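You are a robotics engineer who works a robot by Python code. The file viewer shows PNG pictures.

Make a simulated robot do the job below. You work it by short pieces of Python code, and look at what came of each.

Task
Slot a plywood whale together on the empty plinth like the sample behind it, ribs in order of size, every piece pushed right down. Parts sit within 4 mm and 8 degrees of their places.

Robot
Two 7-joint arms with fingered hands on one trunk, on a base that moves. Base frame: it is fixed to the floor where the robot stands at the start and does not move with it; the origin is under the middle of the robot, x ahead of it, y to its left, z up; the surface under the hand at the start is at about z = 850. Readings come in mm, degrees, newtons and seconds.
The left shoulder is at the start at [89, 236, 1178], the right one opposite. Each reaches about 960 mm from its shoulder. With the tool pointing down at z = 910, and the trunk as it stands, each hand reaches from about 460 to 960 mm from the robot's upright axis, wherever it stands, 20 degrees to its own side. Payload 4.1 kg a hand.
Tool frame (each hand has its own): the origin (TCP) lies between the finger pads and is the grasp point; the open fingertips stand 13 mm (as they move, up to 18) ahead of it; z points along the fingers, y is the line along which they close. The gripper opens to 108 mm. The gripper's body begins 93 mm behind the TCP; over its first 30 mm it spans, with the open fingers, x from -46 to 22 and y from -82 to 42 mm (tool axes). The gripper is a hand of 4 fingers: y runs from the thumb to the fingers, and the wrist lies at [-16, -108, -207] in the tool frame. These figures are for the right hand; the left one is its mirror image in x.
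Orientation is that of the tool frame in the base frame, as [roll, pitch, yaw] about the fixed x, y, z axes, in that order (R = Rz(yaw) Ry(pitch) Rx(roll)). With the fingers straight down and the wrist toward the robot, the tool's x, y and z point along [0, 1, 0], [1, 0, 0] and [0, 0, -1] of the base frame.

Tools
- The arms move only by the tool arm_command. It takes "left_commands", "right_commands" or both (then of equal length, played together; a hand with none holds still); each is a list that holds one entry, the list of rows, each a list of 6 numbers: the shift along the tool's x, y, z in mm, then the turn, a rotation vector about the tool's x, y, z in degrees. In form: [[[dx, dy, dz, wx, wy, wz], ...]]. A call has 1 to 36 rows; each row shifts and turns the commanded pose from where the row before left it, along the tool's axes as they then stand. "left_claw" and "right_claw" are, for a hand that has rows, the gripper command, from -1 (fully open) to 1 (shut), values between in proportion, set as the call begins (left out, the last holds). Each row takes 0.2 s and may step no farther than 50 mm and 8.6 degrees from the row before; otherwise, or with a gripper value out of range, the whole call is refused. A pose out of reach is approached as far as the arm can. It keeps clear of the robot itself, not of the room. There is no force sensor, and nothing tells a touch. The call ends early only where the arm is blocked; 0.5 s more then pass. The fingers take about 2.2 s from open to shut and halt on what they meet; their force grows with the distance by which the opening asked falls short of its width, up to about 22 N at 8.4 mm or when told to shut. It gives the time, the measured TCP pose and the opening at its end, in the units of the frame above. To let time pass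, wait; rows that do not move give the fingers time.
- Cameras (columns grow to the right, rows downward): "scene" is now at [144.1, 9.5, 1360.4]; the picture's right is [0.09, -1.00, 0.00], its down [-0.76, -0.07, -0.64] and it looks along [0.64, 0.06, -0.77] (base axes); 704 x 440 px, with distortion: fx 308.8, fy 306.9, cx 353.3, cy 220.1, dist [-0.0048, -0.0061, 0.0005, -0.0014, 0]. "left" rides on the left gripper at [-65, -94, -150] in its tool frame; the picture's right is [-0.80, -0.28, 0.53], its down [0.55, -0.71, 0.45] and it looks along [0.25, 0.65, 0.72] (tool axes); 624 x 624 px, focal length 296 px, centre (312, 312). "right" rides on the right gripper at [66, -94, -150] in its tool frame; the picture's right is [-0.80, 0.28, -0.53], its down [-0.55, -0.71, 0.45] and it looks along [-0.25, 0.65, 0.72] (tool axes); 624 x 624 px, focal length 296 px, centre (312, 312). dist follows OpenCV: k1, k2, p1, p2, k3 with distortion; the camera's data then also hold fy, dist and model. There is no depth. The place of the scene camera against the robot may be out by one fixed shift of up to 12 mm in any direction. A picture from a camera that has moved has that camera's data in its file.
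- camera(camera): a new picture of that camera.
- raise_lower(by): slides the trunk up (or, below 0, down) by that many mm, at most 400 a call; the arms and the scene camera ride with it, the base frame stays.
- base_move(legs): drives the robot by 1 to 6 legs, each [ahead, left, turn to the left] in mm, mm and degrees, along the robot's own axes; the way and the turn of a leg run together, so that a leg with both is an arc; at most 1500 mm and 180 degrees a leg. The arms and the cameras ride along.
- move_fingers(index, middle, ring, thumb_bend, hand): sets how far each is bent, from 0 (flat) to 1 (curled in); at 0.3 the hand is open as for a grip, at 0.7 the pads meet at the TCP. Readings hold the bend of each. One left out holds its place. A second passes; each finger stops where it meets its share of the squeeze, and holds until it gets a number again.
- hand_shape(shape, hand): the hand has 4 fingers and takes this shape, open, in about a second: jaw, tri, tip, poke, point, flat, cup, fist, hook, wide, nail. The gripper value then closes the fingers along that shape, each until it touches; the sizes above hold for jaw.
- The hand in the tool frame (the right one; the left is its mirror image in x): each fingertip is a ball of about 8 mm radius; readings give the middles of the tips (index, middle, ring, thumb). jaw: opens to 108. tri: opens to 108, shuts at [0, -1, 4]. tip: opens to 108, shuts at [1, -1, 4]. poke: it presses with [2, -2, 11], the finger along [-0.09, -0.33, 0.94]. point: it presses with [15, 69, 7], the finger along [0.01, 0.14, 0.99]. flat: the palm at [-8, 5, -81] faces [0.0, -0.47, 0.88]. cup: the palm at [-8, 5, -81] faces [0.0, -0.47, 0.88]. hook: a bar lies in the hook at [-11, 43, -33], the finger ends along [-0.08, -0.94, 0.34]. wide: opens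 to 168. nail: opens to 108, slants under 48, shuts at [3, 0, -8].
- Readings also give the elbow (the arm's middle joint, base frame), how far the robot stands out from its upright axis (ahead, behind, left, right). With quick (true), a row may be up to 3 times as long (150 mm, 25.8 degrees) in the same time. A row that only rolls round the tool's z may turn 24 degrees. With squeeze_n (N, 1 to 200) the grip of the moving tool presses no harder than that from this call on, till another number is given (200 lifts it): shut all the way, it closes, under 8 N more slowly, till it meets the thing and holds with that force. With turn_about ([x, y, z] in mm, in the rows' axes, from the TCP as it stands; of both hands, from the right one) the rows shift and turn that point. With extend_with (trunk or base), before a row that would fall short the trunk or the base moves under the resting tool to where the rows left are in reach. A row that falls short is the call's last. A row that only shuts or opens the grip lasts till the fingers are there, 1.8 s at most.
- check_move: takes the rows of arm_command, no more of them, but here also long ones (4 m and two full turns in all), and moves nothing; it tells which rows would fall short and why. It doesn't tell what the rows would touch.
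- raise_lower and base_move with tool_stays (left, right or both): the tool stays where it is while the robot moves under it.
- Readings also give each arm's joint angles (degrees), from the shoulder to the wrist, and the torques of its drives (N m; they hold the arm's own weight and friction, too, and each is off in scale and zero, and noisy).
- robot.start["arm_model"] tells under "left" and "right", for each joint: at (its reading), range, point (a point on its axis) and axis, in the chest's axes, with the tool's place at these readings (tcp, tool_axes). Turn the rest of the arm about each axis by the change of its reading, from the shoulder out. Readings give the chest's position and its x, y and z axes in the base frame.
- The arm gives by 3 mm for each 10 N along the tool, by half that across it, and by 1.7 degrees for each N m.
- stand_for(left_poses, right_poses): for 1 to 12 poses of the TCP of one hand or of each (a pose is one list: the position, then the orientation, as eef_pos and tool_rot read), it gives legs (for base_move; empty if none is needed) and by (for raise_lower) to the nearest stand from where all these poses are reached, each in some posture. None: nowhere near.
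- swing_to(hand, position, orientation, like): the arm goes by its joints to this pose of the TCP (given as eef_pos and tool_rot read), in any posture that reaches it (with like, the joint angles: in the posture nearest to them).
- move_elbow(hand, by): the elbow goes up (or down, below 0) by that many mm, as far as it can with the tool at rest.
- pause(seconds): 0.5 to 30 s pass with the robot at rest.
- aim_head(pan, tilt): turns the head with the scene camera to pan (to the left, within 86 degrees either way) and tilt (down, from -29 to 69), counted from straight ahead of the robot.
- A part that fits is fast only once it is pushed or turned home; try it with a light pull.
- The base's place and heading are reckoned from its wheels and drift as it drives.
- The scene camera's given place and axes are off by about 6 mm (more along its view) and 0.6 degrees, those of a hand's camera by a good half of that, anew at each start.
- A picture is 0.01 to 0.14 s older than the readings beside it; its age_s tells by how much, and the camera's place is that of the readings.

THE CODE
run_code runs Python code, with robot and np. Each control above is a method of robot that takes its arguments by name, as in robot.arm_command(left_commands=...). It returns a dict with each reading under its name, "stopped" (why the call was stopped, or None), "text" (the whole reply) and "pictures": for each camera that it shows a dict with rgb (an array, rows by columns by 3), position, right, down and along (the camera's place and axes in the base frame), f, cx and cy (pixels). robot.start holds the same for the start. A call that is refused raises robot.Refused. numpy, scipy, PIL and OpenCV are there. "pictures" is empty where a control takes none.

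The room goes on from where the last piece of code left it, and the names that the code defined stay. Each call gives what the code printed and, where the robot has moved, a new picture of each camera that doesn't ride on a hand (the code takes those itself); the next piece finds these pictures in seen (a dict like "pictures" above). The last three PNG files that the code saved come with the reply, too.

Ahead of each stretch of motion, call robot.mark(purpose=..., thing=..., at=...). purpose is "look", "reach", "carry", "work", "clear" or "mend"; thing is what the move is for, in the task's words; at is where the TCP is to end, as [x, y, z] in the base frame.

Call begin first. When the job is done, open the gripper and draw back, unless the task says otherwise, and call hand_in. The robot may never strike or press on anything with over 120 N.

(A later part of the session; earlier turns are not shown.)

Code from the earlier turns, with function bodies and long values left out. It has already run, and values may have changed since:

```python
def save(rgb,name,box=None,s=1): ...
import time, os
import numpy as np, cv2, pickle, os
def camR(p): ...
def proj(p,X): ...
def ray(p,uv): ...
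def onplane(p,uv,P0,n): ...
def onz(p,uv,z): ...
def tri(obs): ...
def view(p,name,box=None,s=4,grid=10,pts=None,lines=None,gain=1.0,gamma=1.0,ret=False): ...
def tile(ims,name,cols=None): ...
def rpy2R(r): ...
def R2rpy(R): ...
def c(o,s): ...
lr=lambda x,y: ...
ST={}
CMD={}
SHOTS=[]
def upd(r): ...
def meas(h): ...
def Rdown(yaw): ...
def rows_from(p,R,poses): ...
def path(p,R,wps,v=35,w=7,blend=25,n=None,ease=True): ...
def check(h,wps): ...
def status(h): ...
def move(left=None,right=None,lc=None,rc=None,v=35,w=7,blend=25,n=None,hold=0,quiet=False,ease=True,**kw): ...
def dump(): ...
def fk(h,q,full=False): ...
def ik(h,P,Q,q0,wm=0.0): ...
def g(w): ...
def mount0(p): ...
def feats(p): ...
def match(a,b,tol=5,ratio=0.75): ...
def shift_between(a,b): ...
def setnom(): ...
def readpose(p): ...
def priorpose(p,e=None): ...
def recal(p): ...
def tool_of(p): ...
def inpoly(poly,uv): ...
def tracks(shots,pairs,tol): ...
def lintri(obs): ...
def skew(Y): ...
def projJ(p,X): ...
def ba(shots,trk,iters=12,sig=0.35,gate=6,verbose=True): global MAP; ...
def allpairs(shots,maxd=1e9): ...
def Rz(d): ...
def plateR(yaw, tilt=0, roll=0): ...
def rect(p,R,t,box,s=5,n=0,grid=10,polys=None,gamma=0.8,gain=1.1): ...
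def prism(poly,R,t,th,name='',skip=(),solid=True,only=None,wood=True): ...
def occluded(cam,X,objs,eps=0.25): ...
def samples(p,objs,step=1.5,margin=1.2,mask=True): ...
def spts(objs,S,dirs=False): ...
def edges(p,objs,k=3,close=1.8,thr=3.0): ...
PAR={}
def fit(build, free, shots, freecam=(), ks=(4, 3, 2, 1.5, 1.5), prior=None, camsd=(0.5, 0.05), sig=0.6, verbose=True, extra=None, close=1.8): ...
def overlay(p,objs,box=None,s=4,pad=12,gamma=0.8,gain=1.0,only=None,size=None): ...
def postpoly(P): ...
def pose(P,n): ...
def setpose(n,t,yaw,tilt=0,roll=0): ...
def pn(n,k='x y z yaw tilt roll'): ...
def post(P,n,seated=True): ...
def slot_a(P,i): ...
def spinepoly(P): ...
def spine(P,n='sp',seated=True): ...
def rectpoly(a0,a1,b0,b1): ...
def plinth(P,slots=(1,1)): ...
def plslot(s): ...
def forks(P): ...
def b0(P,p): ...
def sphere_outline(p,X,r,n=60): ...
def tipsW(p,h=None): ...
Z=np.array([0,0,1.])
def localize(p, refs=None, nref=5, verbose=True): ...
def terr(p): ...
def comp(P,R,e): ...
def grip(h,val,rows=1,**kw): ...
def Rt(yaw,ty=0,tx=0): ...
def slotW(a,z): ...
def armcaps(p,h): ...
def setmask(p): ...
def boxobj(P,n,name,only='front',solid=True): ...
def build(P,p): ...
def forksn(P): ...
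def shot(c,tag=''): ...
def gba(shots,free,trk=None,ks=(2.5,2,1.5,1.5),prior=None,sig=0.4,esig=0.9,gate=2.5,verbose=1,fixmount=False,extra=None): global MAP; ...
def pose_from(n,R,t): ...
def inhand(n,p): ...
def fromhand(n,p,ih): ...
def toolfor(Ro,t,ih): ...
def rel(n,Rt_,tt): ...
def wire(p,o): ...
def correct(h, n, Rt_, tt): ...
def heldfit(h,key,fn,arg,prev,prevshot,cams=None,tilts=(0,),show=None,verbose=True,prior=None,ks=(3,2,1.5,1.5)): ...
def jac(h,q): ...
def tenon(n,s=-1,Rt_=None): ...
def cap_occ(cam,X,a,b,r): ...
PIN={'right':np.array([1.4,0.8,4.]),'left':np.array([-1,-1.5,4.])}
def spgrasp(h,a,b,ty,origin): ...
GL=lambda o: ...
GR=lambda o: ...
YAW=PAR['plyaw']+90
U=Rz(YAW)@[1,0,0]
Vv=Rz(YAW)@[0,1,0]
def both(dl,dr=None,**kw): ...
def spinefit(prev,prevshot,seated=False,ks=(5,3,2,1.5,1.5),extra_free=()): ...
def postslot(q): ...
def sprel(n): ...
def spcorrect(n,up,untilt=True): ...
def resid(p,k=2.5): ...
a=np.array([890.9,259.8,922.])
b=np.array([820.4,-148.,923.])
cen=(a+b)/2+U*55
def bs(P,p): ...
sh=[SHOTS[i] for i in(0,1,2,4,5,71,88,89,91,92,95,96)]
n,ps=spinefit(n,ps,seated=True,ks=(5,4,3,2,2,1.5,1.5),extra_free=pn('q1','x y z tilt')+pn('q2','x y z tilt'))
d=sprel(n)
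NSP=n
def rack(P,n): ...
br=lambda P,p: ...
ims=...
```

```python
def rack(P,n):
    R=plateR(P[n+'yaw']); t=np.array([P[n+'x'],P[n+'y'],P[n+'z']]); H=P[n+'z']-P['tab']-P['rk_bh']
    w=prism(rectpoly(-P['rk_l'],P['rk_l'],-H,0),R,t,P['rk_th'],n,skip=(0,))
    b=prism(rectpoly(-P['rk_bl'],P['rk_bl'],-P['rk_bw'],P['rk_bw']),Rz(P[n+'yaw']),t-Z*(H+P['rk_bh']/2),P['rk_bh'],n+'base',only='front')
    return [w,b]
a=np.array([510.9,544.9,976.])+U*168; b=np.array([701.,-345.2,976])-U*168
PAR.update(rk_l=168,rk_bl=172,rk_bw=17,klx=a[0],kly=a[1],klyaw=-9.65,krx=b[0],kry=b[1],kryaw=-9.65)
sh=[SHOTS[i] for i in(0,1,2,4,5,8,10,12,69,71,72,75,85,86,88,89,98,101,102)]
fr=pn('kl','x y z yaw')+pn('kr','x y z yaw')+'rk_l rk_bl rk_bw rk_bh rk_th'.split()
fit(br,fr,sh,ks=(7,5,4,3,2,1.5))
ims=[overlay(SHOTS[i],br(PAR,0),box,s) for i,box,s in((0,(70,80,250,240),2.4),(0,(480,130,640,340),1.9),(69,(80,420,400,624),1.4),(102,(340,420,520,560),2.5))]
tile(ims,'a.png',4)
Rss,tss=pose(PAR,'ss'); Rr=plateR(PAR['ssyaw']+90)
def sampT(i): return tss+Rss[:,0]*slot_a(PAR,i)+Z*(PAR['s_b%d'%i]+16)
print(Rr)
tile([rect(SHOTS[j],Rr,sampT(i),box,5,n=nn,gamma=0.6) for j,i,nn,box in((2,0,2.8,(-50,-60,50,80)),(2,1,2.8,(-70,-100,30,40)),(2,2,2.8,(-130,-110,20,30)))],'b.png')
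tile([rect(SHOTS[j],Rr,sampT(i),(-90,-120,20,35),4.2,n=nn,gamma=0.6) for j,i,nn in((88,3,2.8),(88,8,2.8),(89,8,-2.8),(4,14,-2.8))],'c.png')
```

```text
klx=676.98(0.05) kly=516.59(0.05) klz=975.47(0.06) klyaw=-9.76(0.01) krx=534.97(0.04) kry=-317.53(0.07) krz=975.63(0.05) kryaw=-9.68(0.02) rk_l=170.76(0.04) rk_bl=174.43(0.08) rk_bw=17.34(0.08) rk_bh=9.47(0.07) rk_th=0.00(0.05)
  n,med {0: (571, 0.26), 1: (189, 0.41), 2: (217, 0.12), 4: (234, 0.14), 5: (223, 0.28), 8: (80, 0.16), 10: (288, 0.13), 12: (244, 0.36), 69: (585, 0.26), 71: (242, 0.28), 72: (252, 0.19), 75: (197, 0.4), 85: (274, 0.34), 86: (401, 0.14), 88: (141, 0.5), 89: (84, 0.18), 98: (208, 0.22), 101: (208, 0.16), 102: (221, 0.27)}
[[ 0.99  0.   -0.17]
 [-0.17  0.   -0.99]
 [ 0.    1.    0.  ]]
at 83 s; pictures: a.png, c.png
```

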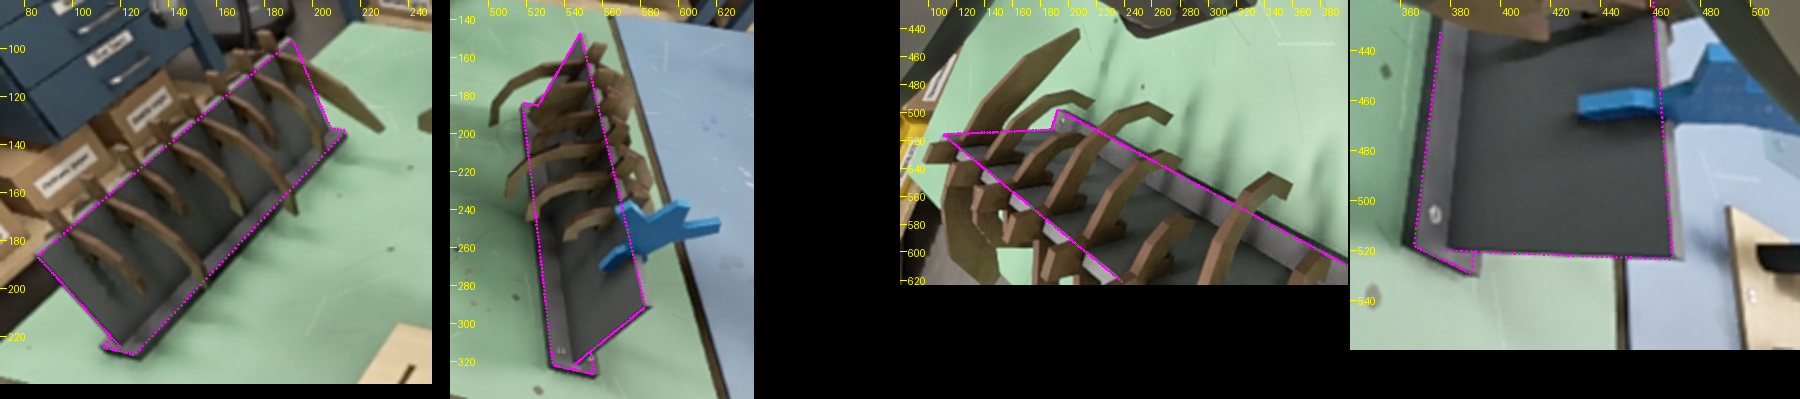

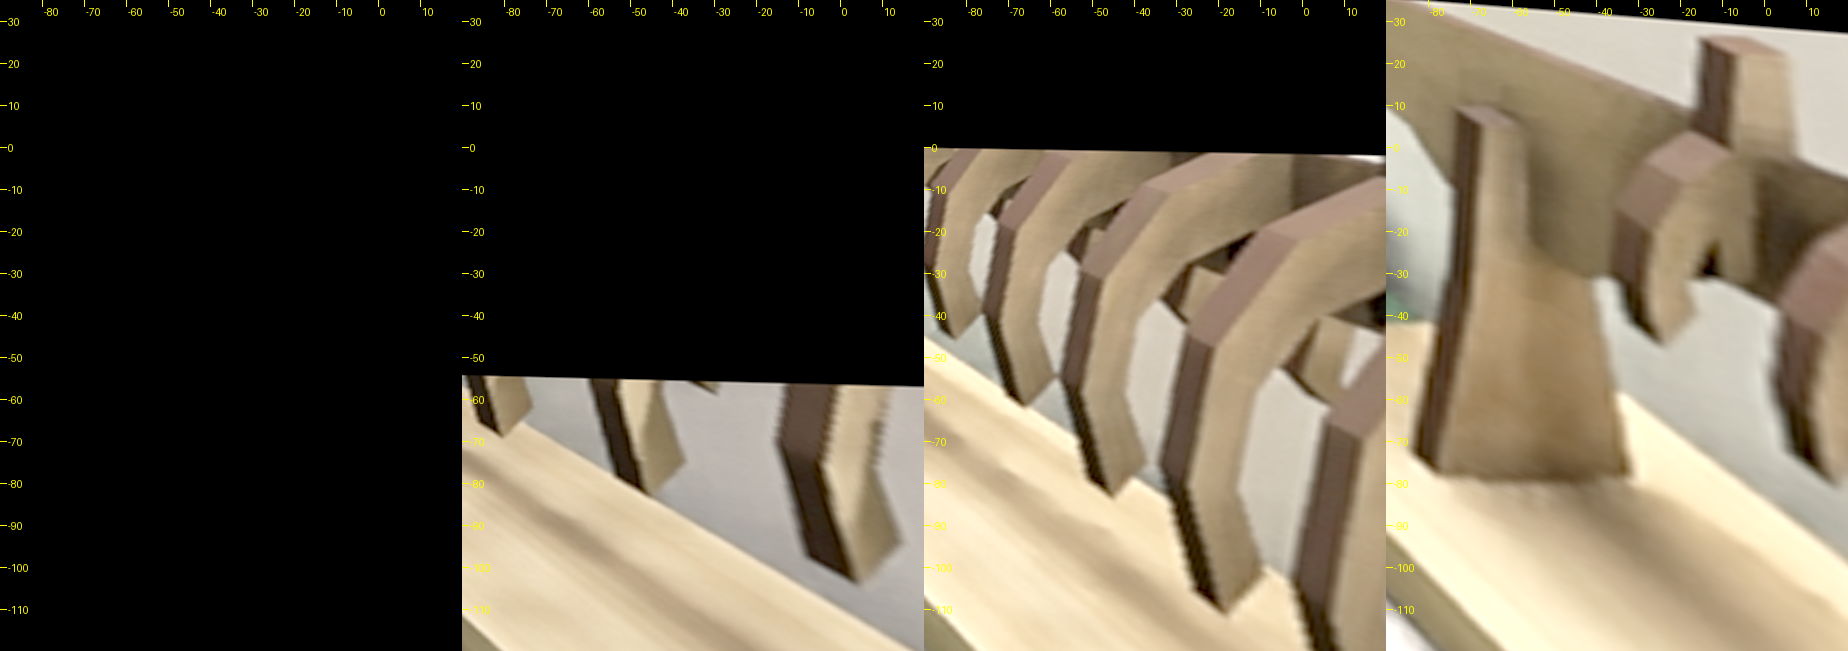

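View /workdir/runs/start0/b.png

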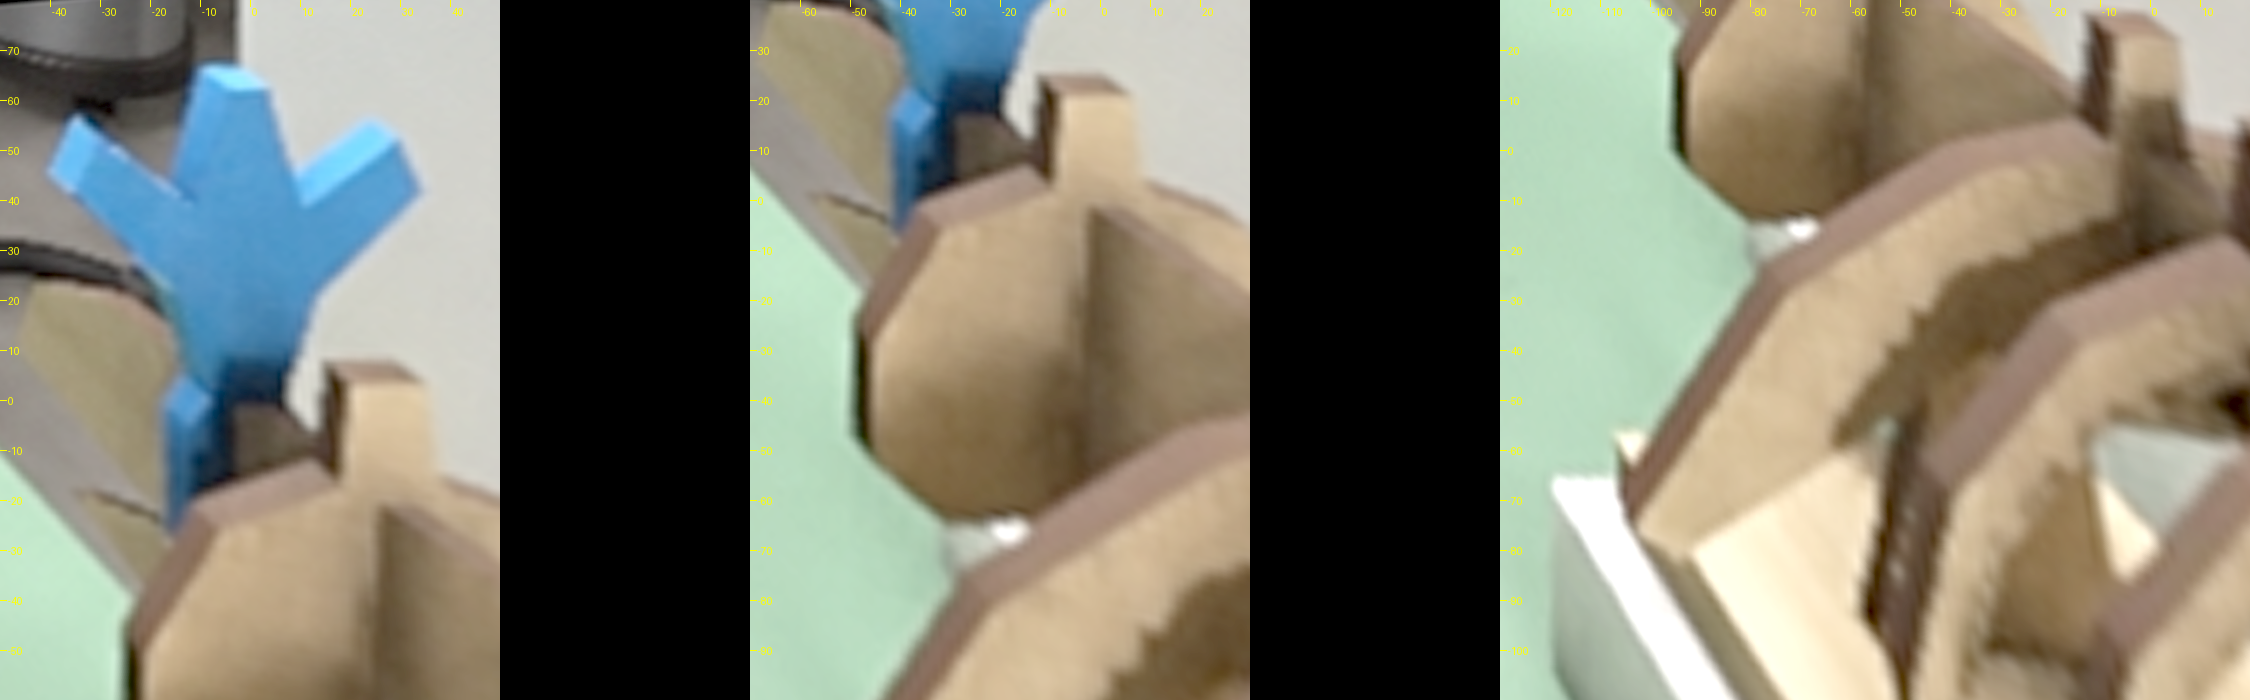

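```python
PAR['rk_th']=5.6
PAR['klx']+=Vv[0]*2.8;PAR['kly']+=Vv[1]*2.8;PAR['krx']-=Vv[0]*2.8;PAR['kry']-=Vv[1]*2.8; PAR['rk_bw']=20
fr=pn('kl','x y z yaw')+pn('kr','x y z yaw')+'rk_l rk_bl rk_bw rk_bh'.split()
fit(br,fr,sh,ks=(1.5,1.5,1.2),verbose=False); print({k:round(PAR[k],2) for k in fr})
def rkT(n,j): return np.array([PAR[n+'x'],PAR[n+'y'],PAR[n+'z']])+Rz(PAR[n+'yaw'])@[-140+40*j,0,0]
for nm,X in(('kl',[539.7,540.7,998.2]),('kl',[578.8,531.6,999.5]),('kl',[616.4,523.8,1001.8]),('kr',[652.4,-337.2,999.4]),('kr',[613.1,-329.5,997.3]),('kr',[573.6,-320.7,1002.4])):
    print(Rz(PAR[nm+'yaw']).T@(np.array(X)-rkT(nm,0)))
Rk=plateR(PAR['klyaw']+90); print(Rk)
tile([rect(SHOTS[j],Rk,rkT(nm,i),(-110,-125,110,75),2.8,n=nn,gamma=0.6,grid=20) for j,nm,i,nn in((69,'kl',7,-2.8),(69,'kl',4,-2.8),(86,'kl',4,-2.8),(0,'kr',7,-2.8),(0,'kr',3,-2.8),(0,'kr',1,-2.8))],'d.png',3)
```

```text
{'klx': np.float64(676.97), 'kly': np.float64(519.0), 'klz': np.float64(976.19), 'klyaw': np.float64(-9.76), 'krx': np.float64(534.9), 'kry': np.float64(-319.94), 'krz': np.float64(976.43), 'kryaw': np.float64(-9.74), 'rk_l': np.float64(170.39), 'rk_bl': np.float64(174.27), 'rk_bw': np.float64(19.72), 'rk_bh': np.float64(9.48)}
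[ 1.04 -1.89 22.01]
[41.12 -4.22 23.31]
[79.49 -5.54 25.61]
[258.72   2.86  22.97]
[218.69   3.8   20.87]
[178.27   5.79  25.97]
[[ 0.17  0.    0.99]
 [ 0.99  0.   -0.17]
 [ 0.    1.    0.  ]]
at 83 s; pictures: d.png
```

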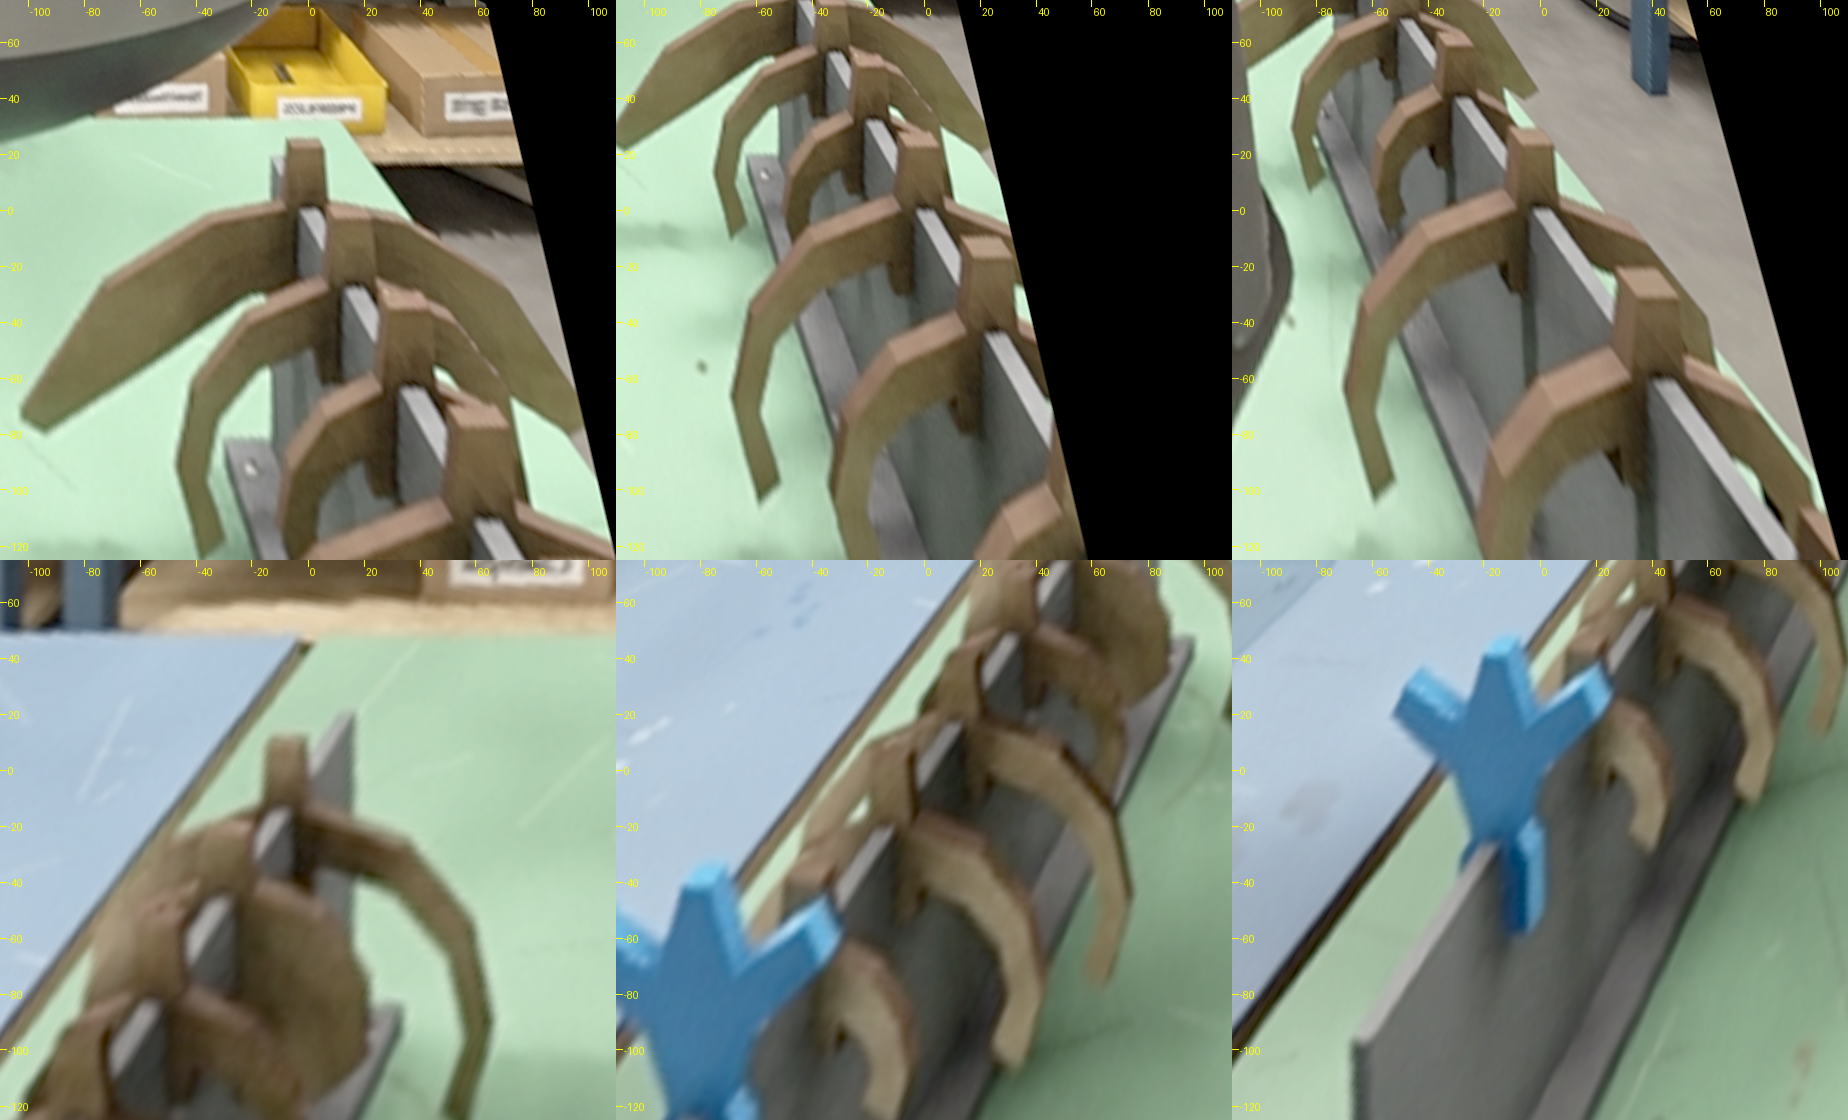

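```python
lib9 = r'''
def mirror(h): return h+[(-a,b) for a,b in h[::-1]]
def slotpart(P,bot): return [(P['r_sm'],bot),(3.15,bot+2),(3.15,-16)]
def tabpart(P): return [(P['r_tw'],P['r_th']),(P['r_bw'],P['r_bh'])]
def ribpoly(P,s):
    f=(s-5)/6.
    h=tabpart(P)+[(P['r%da'%k]+f*P['r%dA'%k],P['r%db'%k]+f*P['r%dB'%k]) for k in range(9)]+[(P['r_lw'],P['r_lb'])]+slotpart(P,P['r_lb'])
    return mirror(h)
NV={'flip':7,'skull':6,'spout':11}
def kindpoly(P,kind,s=None):
    if kind=='rib': return ribpoly(P,s)
    v=[(P['%s%da'%(kind,k)],P['%s%db'%(kind,k)]) for k in range(NV[kind])]
    return mirror((tabpart(P) if kind!='spout' else [])+v+slotpart(P,v[-1][1]))
def piece(P,n,kind,sname,seated=True):
    R,t=pose(P,n); poly=kindpoly(P,kind,P[sname] if kind=='rib' else None); m=len(poly)//2
    return prism(poly,R,t,P['th'],n,skip=tuple(range(m-3,m+2)) if seated else ())
def slotpose(P,sp,i):
    R,t=pose(P,sp); return R@np.array([[0,0,1.],[0,1,0],[-1,0,0]]),t+R[:,0]*slot_a(P,i)+R[:,1]*(P['s_b%d'%i]+16)
def samplepieces(P):
    o=[]
    for i in range(15):
        R,t=slotpose(P,'ss',i); kind=['spout','skull','flip'][i] if i<3 else 'rib'
        poly=kindpoly(P,kind,P['sz%d'%i] if i>2 else None); m=len(poly)//2
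        o.append(prism(poly,R,t+R[:,1]*P['ss_dz'],P['th'],'S%d'%i,skip=tuple(range(m-3,m+2))))
    return o
'''
open('lib9.py','w').write(lib9); exec(lib9)
PAR.update(r_sm=4.45,r_tw=7,r_th=22,r_bw=9,r_bh=1,r_lw=11,r_lb=-32,ss_dz=0)
v5=[(31,-10),(47,-31),(52,-57),(45,-83),(37,-74),(42,-57),(38,-38),(27,-25),(11,-19)]
v11=[(20,-6),(28,-18),(31,-33),(25,-47),(16,-40),(20,-31),(18,-24),(14,-21),(11,-19)]
for k,(a,b) in enumerate(zip(v5,v11)): PAR.update({'r%da'%k:a[0],'r%db'%k:a[1],'r%dA'%k:b[0]-a[0],'r%dB'%k:b[1]-a[1]})
for i in range(3,15): PAR['sz%d'%i]=i-3.
K={'flip':[(35,-4),(73,-28),(102,-74),(93,-80),(52,-56),(22,-33),(11,-32)],'skull':[(32,-5),(45,-27),(45,-50),(29,-64),(14,-64),(8,-64)],
'spout':[(5,62),(10,38.5),(30,52),(35,41.5),(14,21),(8,1),(12,-3),(12,-12),(12,-22),(12,-32),(8,-32)]}
for kd,v in K.items():
    for k,(a,b) in enumerate(v): PAR['%s%da'%(kd,k)]=a; PAR['%s%db'%(kd,k)]=b
def bs2(P,p):
    s=spine(P,'ss'); s['E']=s['E'][:0]; R,t=pose(P,'ss')
    return samplepieces(P)+[s]+[prism(postpoly(P),plateR(P['ssyaw']+90),t+R[:,0]*P[a]-Z*42.3,P['th'],'sp',only='none') for a in('s_p1','s_p2')]
shs=[SHOTS[i] for i in(1,2,4,5,8,10,71,72,86,88,89,91,92,95,96)]
RIBV=['r%d%s'%(k,c_) for k in range(9) for c_ in 'abAB']; TAB='r_tw r_th r_bw r_bh r_lw r_lb'.split()
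OTH=['%s%d%s'%(kd,k,c_) for kd in NV for k in range(NV[kd]) for c_ in 'ab']
t0=time.time()
for p in shs: p['world_old']=p['world']
PAR['sz8']=5
for p in shs: p['world']=dict(p['world_old'],samp=('bs2',(0,)))
gba(shs,RIBV+TAB+OTH,ks=(4,3,3,2,2,1.5),fixmount=True,verbose=0)
gba(shs,RIBV+TAB+OTH+['sz%d'%i for i in range(3,14) if i!=8],ks=(2,2,1.5,1.5),fixmount=True,verbose=0)
print(time.time()-t0,[round(PAR['sz%d'%i],2) for i in range(3,15)],{k:round(PAR[k],1) for k in TAB})
for s in(0,5,11): print(np.round(ribpoly(PAR,s)[:15],1).tolist())
tile([overlay(SHOTS[89],bs2(PAR,0),(140,0,624,260),3.6),overlay(SHOTS[2],bs2(PAR,0),(40,0,340,310),3)],'e.png',1)
```

```text
88.81849479675293 [np.float64(0.02), np.float64(1.02), np.float64(2.0), np.float64(3.0), np.float64(4.0), 5, np.float64(5.99), np.float64(7.0), np.float64(8.01), np.float64(9.0), np.float64(10.02), 11.0] {'r_tw': np.float64(6.1), 'r_th': np.float64(22.1), 'r_bw': np.float64(8.0), 'r_bh': np.float64(0.0), 'r_lw': np.float64(10.6), 'r_lb': np.float64(-32.4)}
[[6.1, 22.1], [8.0, 0.0], [40.6, -12.1], [64.3, -41.6], [72.0, -78.3], [62.3, -113.3], [53.9, -104.9], [62.0, -78.4], [56.0, -51.3], [38.3, -30.3], [11.6, -20.1], [10.6, -32.4], [4.4, -32.4], [3.2, -30.4], [3.2, -16.0]]
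[[6.1, 22.1], [8.0, 0.0], [30.9, -10.4], [47.0, -31.8], [52.1, -58.2], [44.9, -83.5], [36.4, -75.0], [41.9, -58.5], [38.6, -41.2], [27.2, -27.6], [10.9, -19.7], [10.6, -32.4], [4.4, -32.4], [3.2, -30.4], [3.2, -16.0]]
[[6.1, 22.1], [8.0, 0.0], [19.2, -8.3], [26.2, -20.0], [28.2, -34.0], [24.1, -47.7], [15.3, -39.1], [17.8, -34.5], [17.8, -29.0], [13.8, -24.4], [10.1, -19.3], [10.6, -32.4], [4.4, -32.4], [3.2, -30.4], [3.2, -16.0]]
at 83 s; pictures: e.png
```

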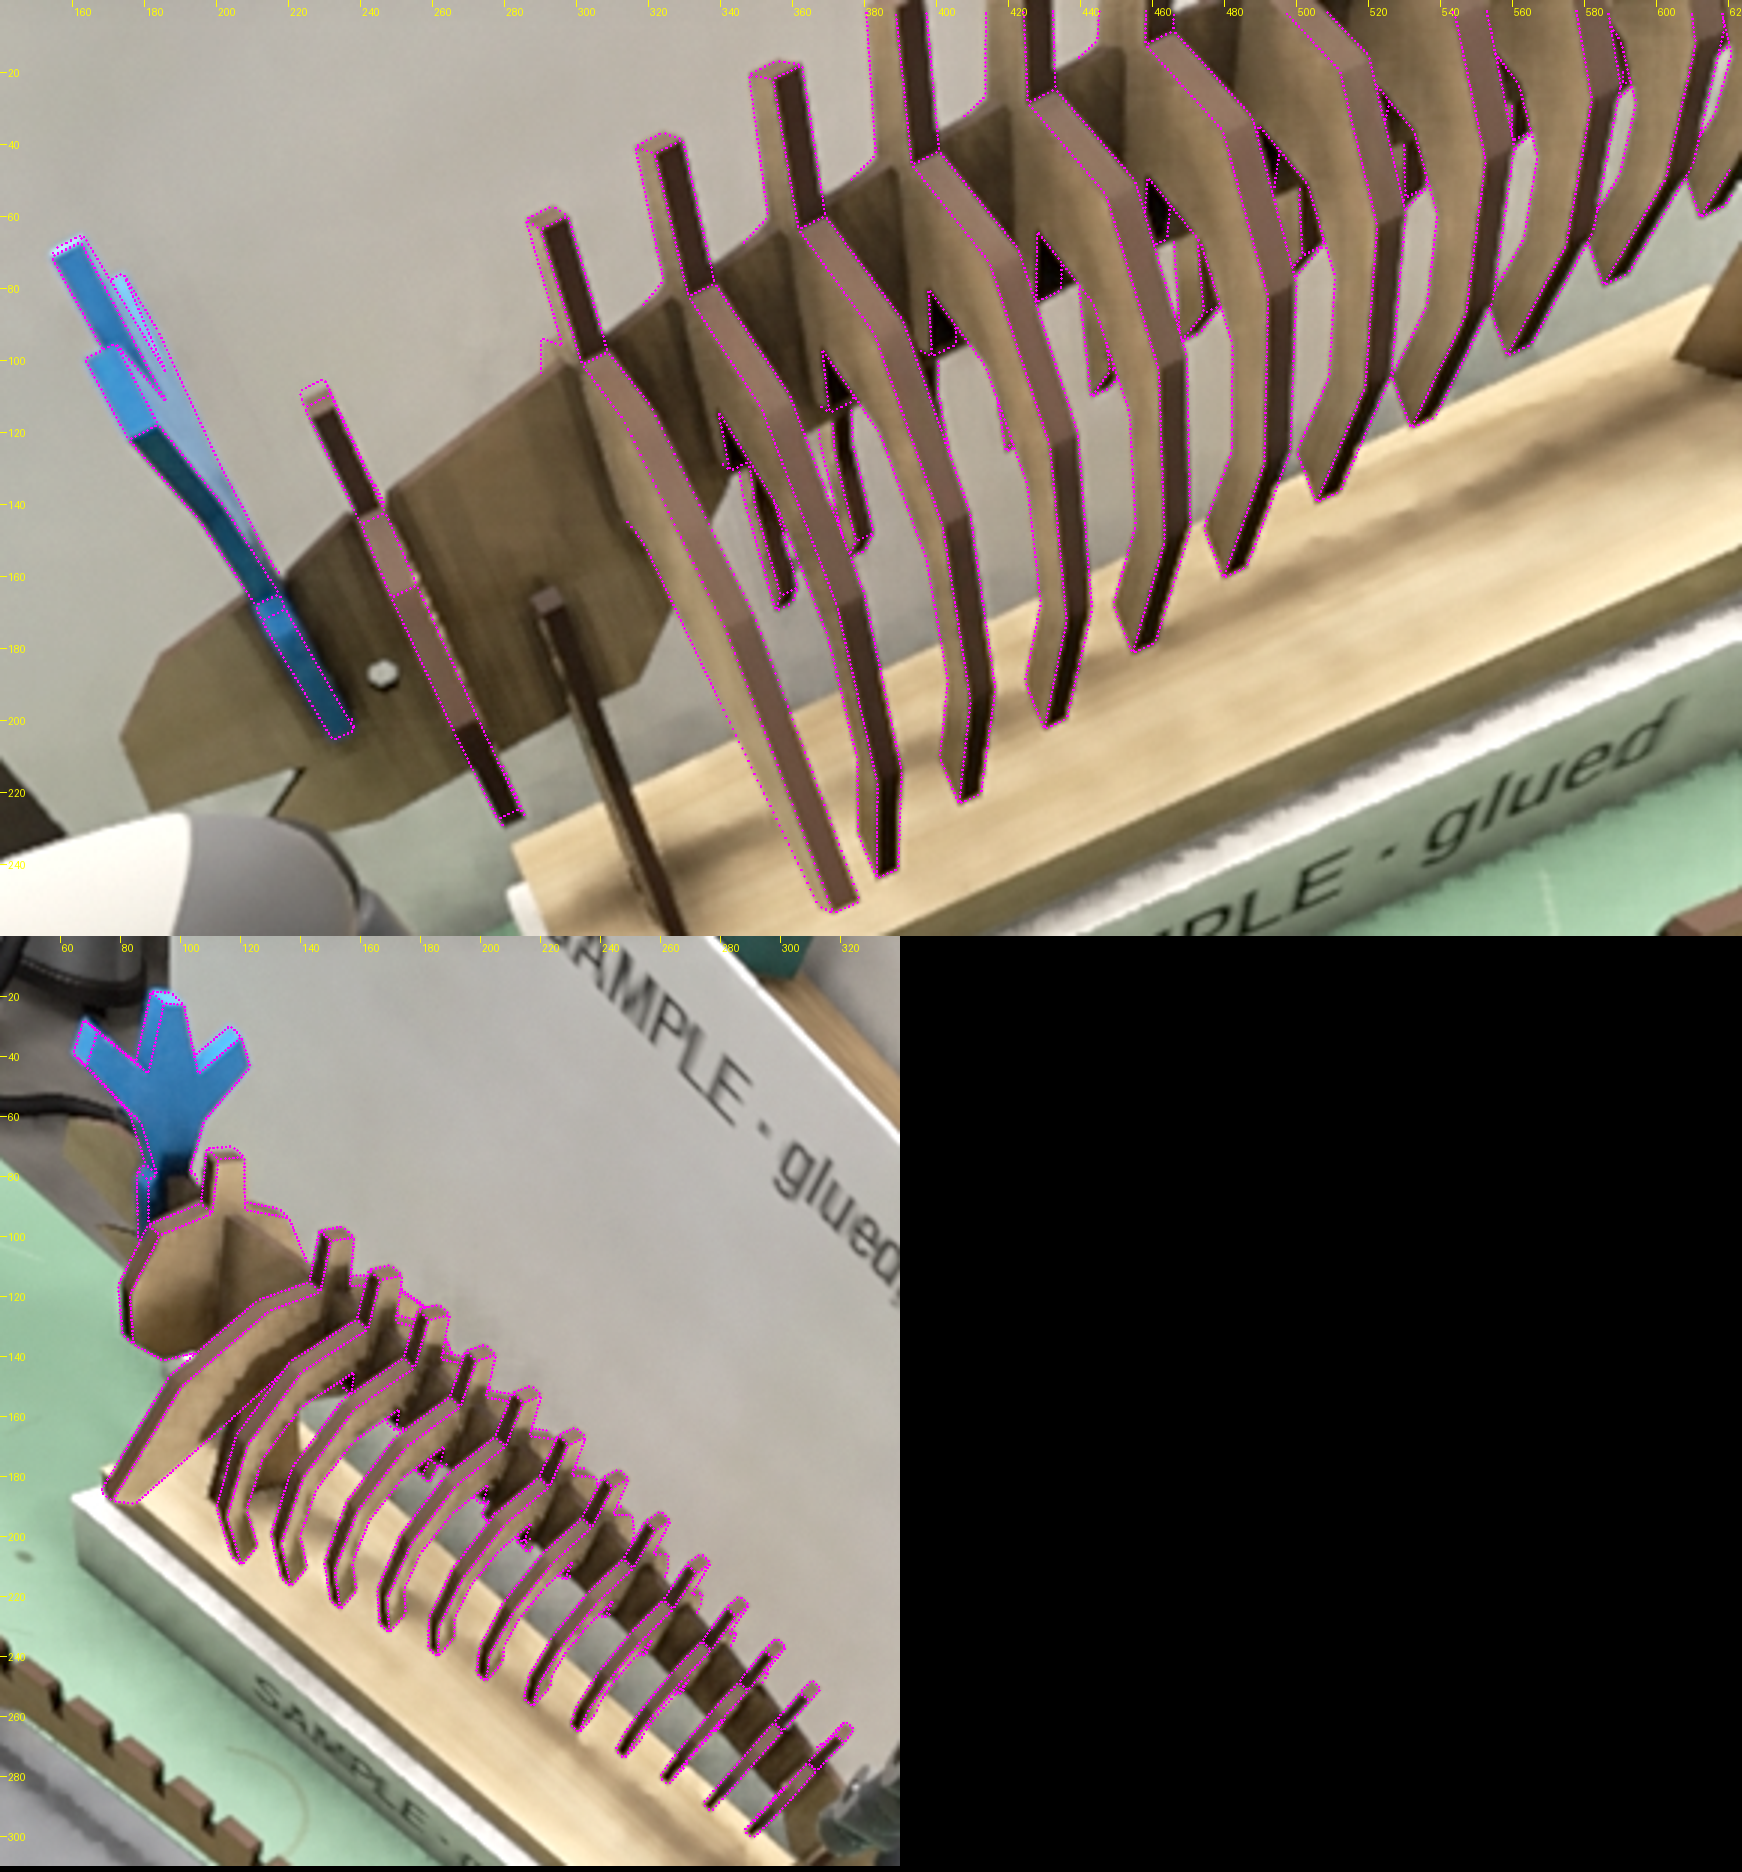

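```python
for p in shs: p['world']=p['world_old']
for s in range(12): PAR['size%d'%s]=float(s)
ITEMS={}
for j in range(8): ITEMS['L%d'%j]=dict(t=rkT('kl',j),kind='flip' if j==7 else 'rib',s=5)
for j in range(7): ITEMS['R%d'%j]=dict(t=rkT('kr',j+0.5),kind={0:'spout',5:'skull'}.get(j,'rib'),s=5)
for k,s in dict(L0=7,L1=2,L2=9,L3=5,L4=1,L5=8,L6=4,R1=11,R2=6,R3=3,R4=10,R6=0).items(): ITEMS[k]['s']=s
for k,it in ITEMS.items(): setpose(k,it['t'],PAR['klyaw']+90)
def witem(k,n=None,seated=True): it=ITEMS[k]; return ('piece',(n or k,it['kind'],'size%d'%it['s'],seated))
def score(p,objs,name,k=1.5):
    o2=[dict(o,E=o['E'] if o['name']==name else np.zeros((0,2),int)) for o in objs]
    sm=samples(p,o2)
    if sm is None: return 0,0
    m=edges(p,o2,k)
    if m is None or not len(m[0]): return 0,len(sm[0])
    r=((proj(p,spts(o2,m[0]))-m[1])*m[2]).sum(1); return (m[3]*np.exp(-(r/0.8)**2)).sum(),len(sm[0])
shL=[SHOTS[i] for i in(0,1,4,5,8,10,69,75,85,86,89,101)]; shR=[SHOTS[i] for i in(0,2,10,12,69,71,72,86,88,102)]
for k,it in ITEMS.items():
    if it['kind']!='rib': continue
    rk=rack(PAR,'kl' if k[0]=='L' else 'kr'); others=[piece(PAR,*witem(q)[1]) for q in ITEMS if q[0]==k[0] and q!=k]; sc=[]
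    for s in range(12):
        o=piece(PAR,k,'rib','size%d'%s); m=len(o['poly'])//2; N_=len(o['poly'])
        keep=lambda i:(2<=i%N_<=8) or (N_-9<=i%N_<=N_-3)
        o['E']=np.array([e for e in o['E'] if keep(e[0]) and keep(e[1])])
        r=np.array([score(p,rk+others+[o],k) for p in(shL if k[0]=='L' else shR)]).sum(0); sc.append(r[0]/max(r[1],1))
    it['s']=int(np.argmax(sc)); print(k,it['s'],np.round(sc,2))
print(sorted(it['s'] for it in ITEMS.values() if it['kind']=='rib'))
```

```text
L0 7 [0.09 0.09 0.1  0.11 0.14 0.16 0.2  0.3  0.25 0.17 0.16 0.17]
L1 2 [0.17 0.25 0.33 0.26 0.12 0.12 0.13 0.13 0.15 0.18 0.16 0.14]
L2 11 [0.07 0.08 0.08 0.09 0.11 0.1  0.09 0.09 0.13 0.16 0.24 0.26]
L3 5 [0.11 0.13 0.14 0.18 0.23 0.37 0.37 0.16 0.12 0.13 0.14 0.14]
L4 1 [0.32 0.33 0.17 0.16 0.16 0.16 0.15 0.15 0.14 0.13 0.13 0.14]
L5 9 [0.07 0.07 0.08 0.08 0.12 0.15 0.18 0.21 0.34 0.35 0.14 0.17]
L6 4 [0.14 0.16 0.2  0.24 0.32 0.13 0.14 0.16 0.13 0.14 0.15 0.17]
R1 10 [0.04 0.06 0.05 0.05 0.06 0.05 0.08 0.1  0.14 0.23 0.47 0.26]
R2 5 [0.09 0.14 0.18 0.2  0.33 0.46 0.26 0.21 0.24 0.25 0.22 0.22]
R3 2 [0.26 0.37 0.42 0.27 0.23 0.26 0.28 0.26 0.26 0.27 0.25 0.27]
R4 7 [0.06 0.08 0.07 0.1  0.15 0.18 0.3  0.41 0.25 0.24 0.21 0.22]
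R6 0 [0.45 0.21 0.19 0.16 0.12 0.1  0.11 0.11 0.11 0.13 0.14 0.18]
[0, 1, 2, 2, 4, 5, 5, 7, 7, 9, 10, 11]
at 83 s; pictures: none, as the robot has not moved
```

```python
for k,it in ITEMS.items(): PAR[k+'s']=float(it['s'])
def rackitems(P,side): return rack(P,'kl' if side=='L' else 'kr')+[piece(P,k,it['kind'],k+'s') for k,it in ITEMS.items() if k[0]==side]
t0=time.time()
for side,sh_ in(('L',shL),('R',shR)):
    for p in sh_: p['world_old']=p['world']; p['world']=dict(p['world'],rk=('rack',('kl' if side=='L' else 'kr',)),**{k:('piece',(k,it['kind'],k+'s')) for k,it in ITEMS.items() if k[0]==side})
    fr=[];pr={}
    for k,it in ITEMS.items():
        if k[0]!=side: continue
        fr+=pn(k)+([k+'s'] if it['kind']=='rib' else [])
        pr.update({k+'x':(it['t'][0],0.7),k+'y':(it['t'][1],0.7),k+'z':(it['t'][2],0.5),k+'yaw':(PAR['klyaw']+90,2),k+'tilt':(0,2),k+'roll':(0,2)})
    gba(sh_,fr,ks=(4,3,3,2,2,1.5,1.5),fixmount=True,verbose=0,prior=pr)
    for p in sh_: p['world_rk']=p['world']; p['world']=p['world_old']
for k,it in ITEMS.items(): print(k,it['kind'],round(PAR[k+'s'],2),pose(PAR,k)[1]-it['t'],np.array([PAR[k+'yaw']-PAR['klyaw']-90,PAR[k+'tilt'],PAR[k+'roll']]))
print(time.time()-t0)
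tile([overlay(SHOTS[86],rackitems(PAR,'L'),(60,410,380,624),3),overlay(SHOTS[0],rackitems(PAR,'R'),(490,140,640,290),4.3)],'a.png')
```

```text
L0 rib 8.06 [ 0.5  -0.45  0.09] [ 0.17 -0.09 -0.33]
L1 rib 3.04 [ 0.66 -0.22  0.13] [ 0.07 -0.17 -0.07]
L2 rib 11.02 [ 0.62 -0.29  0.01] [ 0.14 -0.2   0.1 ]
L3 rib 5.98 [ 0.93  0.07 -0.07] [ 0.24 -0.05  0.01]
L4 rib 1.06 [ 0.78 -0.   -0.22] [ 0.42  0.11 -0.14]
L5 rib 9.0 [ 1.05  0.1  -0.17] [-0.45 -0.3  -0.2 ]
L6 rib 4.02 [ 1.14  0.2  -0.42] [ 0.22 -0.   -0.13]
L7 flip 5.0 [ 0.87  0.12 -0.3 ] [ 0.   -0.82  0.12]
R0 spout 5.0 [-0.09  0.15 -0.13] [0.67 0.05 0.37]
R1 rib 9.98 [-0.1   0.08 -0.14] [ 0.55 -0.62 -0.35]
R2 rib 5.04 [-0.07  0.07 -0.13] [ 0.05 -0.43 -0.18]
R3 rib 1.71 [-0.33 -0.22  0.39] [-0.55 -0.05 -0.81]
R4 rib 6.96 [ 0.2  -0.15 -0.35] [ 0.31 -0.25  0.06]
R5 skull 5.0 [ 0.4  -0.19 -0.28] [ 0.43 -0.27 -0.03]
R6 rib -0.02 [ 0.32  0.3  -0.45] [ 0.31 -0.26 -0.13]
22.861837148666382
at 83 s; pictures: a.png
```

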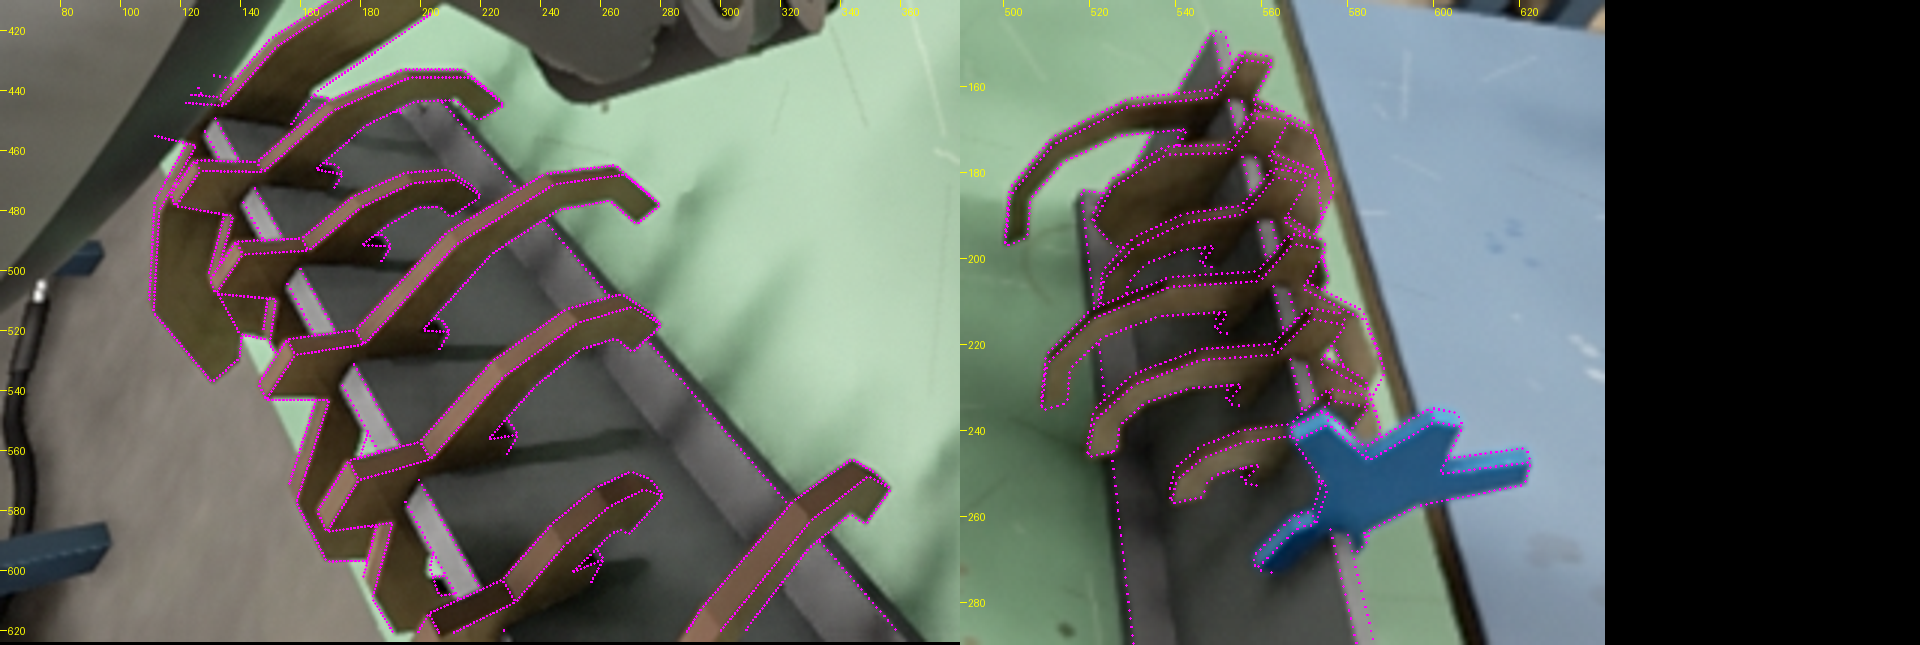

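```python
for k,it in ITEMS.items():
    if it['kind']=='rib': it['s']=int(round(PAR[k+'s'])); it['i']=it['s']+3
    else: it['i']={'spout':0,'skull':1,'flip':2}[it['kind']]
    PAR[k+'s']=float(it['s']); it['h']='left' if k[0]=='L' else 'right'
    poly=np.array(kindpoly(PAR,it['kind'],it['s'])); it['depth']=-poly[:,1].min(); it['bot']=-poly[len(poly)//2-3,1]
    it['gb']=34 if it['kind']=='spout' else 15.5
    it['turn']=90 if it['i']<2 else -90
    it['ty']=0 if it['h']=='left' else (-22 if it['i']<2 else 8)
print({k:(it['i'],round(it['depth']),round(it['bot'])) for k,it in ITEMS.items()})
PAR.update({'sq'+k[len(NSP):]:PAR[k] for k in pn(NSP)})
def plan(k):
    it=ITEMS[k]; h=it['h']; R=Rt(90+YAW,it['ty']); Gp=it['t']+Z*it['gb']-R@PIN[h]
    R2=Rt(90+YAW+it['turn'],it['ty']); Pp=slotpose(PAR,'sq',it['i'])[1]+Z*it['gb']-R2@PIN[h]
    return [(Gp+Z*30,R),(Gp,R),(Gp+Z*(it['depth']+30),R),(Pp+Z*(it['depth']+35),R2),(Pp,R2),(Pp+Z*60,R2)]
for k,it in sorted(ITEMS.items(),key=lambda x:x[1]['i']):
    h=it['h']; w=[(CMD[h][0]+Z*70,CMD[h][1])]+plan(k)
    s=''
    q=np.array(ST[h+'_joint angles'])
    for P_,R_ in w[1:]:
        q,e=ik(h,P_,R_,q); s+=' %.0f'%e
    print(k,it['i'],s,q.round(0),'|',check(h,w).split('\n')[0][:170])
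```

```text
{'L0': (11, 66, 32), 'L1': (6, 95, 32), 'L2': (14, 48, 32), 'L3': (9, 77, 32), 'L4': (4, 107, 32), 'L5': (12, 60, 32), 'L6': (7, 89, 32), 'L7': (2, 82, 32), 'R0': (0, 32, 32), 'R1': (13, 54, 32), 'R2': (8, 83, 32), 'R3': (5, 101, 32), 'R4': (10, 72, 32), 'R5': (1, 65, 65), 'R6': (3, 113, 32)}
R0 0  0 0 0 2 0 1 [ 118.    8.  -82.   71.  -90.   49. -172.] | every row is in reach
R5 1  0 0 0 0 0 0 [ 118.   12.  -86.   78.  -90.   46. -168.] | every row is in reach
L7 2  0 0 0 0 0 0 [ 59.  77. -30. 119. 128. -83. -39.] | every row is in reach
R6 3  0 0 0 5 0 0 [ 136.  -14. -126.   36.  -32.  111.  -25.] | right hand would fall short: row 6, 7, 8 (row 6: the arm would meet the robot's body; short by 96.0 mm and 15.0 degrees; no clear posture reaches the last pose from here;
L4 4  0 0 0 0 0 0 [ 62.  73. -32. 123. 125. -80. -32.] | every row is in reach
R3 5  0 0 0 0 0 0 [ 139.   -4. -122.   55.  -35.  103.  -19.] | right hand would fall short: row 6, 7, 8 (row 6: the arm would meet the robot's body; short by 39.0 mm and 8.0 degrees; the last pose is in reach with the trunk moved by 
L1 6  0 0 0 0 0 0 [ 66.  69. -35. 126. 122. -78. -24.] | every row is in reach
L6 7  0 0 0 0 0 0 [ 69.  66. -37. 127. 120. -76. -21.] | every row is in reach
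R2 8  0 0 0 0 0 0 [ 139.    8. -118.   74.  -41.   97.  -13.] | every row is in reach
L3 9  0 0 0 0 0 0 [ 72.  61. -40. 129. 115. -74. -14.] | every row is in reach
R4 10  0 0 0 0 0 0 [ 138.   15. -116.   85.  -45.   95.   -9.] | every row is in reach
L0 11  0 0 0 0 0 0 [ 75.  55. -44. 130. 110. -72.  -7.] | every row is in reach
L5 12  0 0 0 0 0 0 [ 77.  52. -46. 130. 107. -71.  -4.] | every row is in reach
R1 13  0 0 0 0 0 0 [ 135.   25. -114.   98.  -52.   92.   -4.] | every row is in reach
L2 14  0 0 0 0 0 0 [ 79.  45. -50. 129. 101. -69.   1.] | every row is in reach
at 83 s; pictures: scene
```

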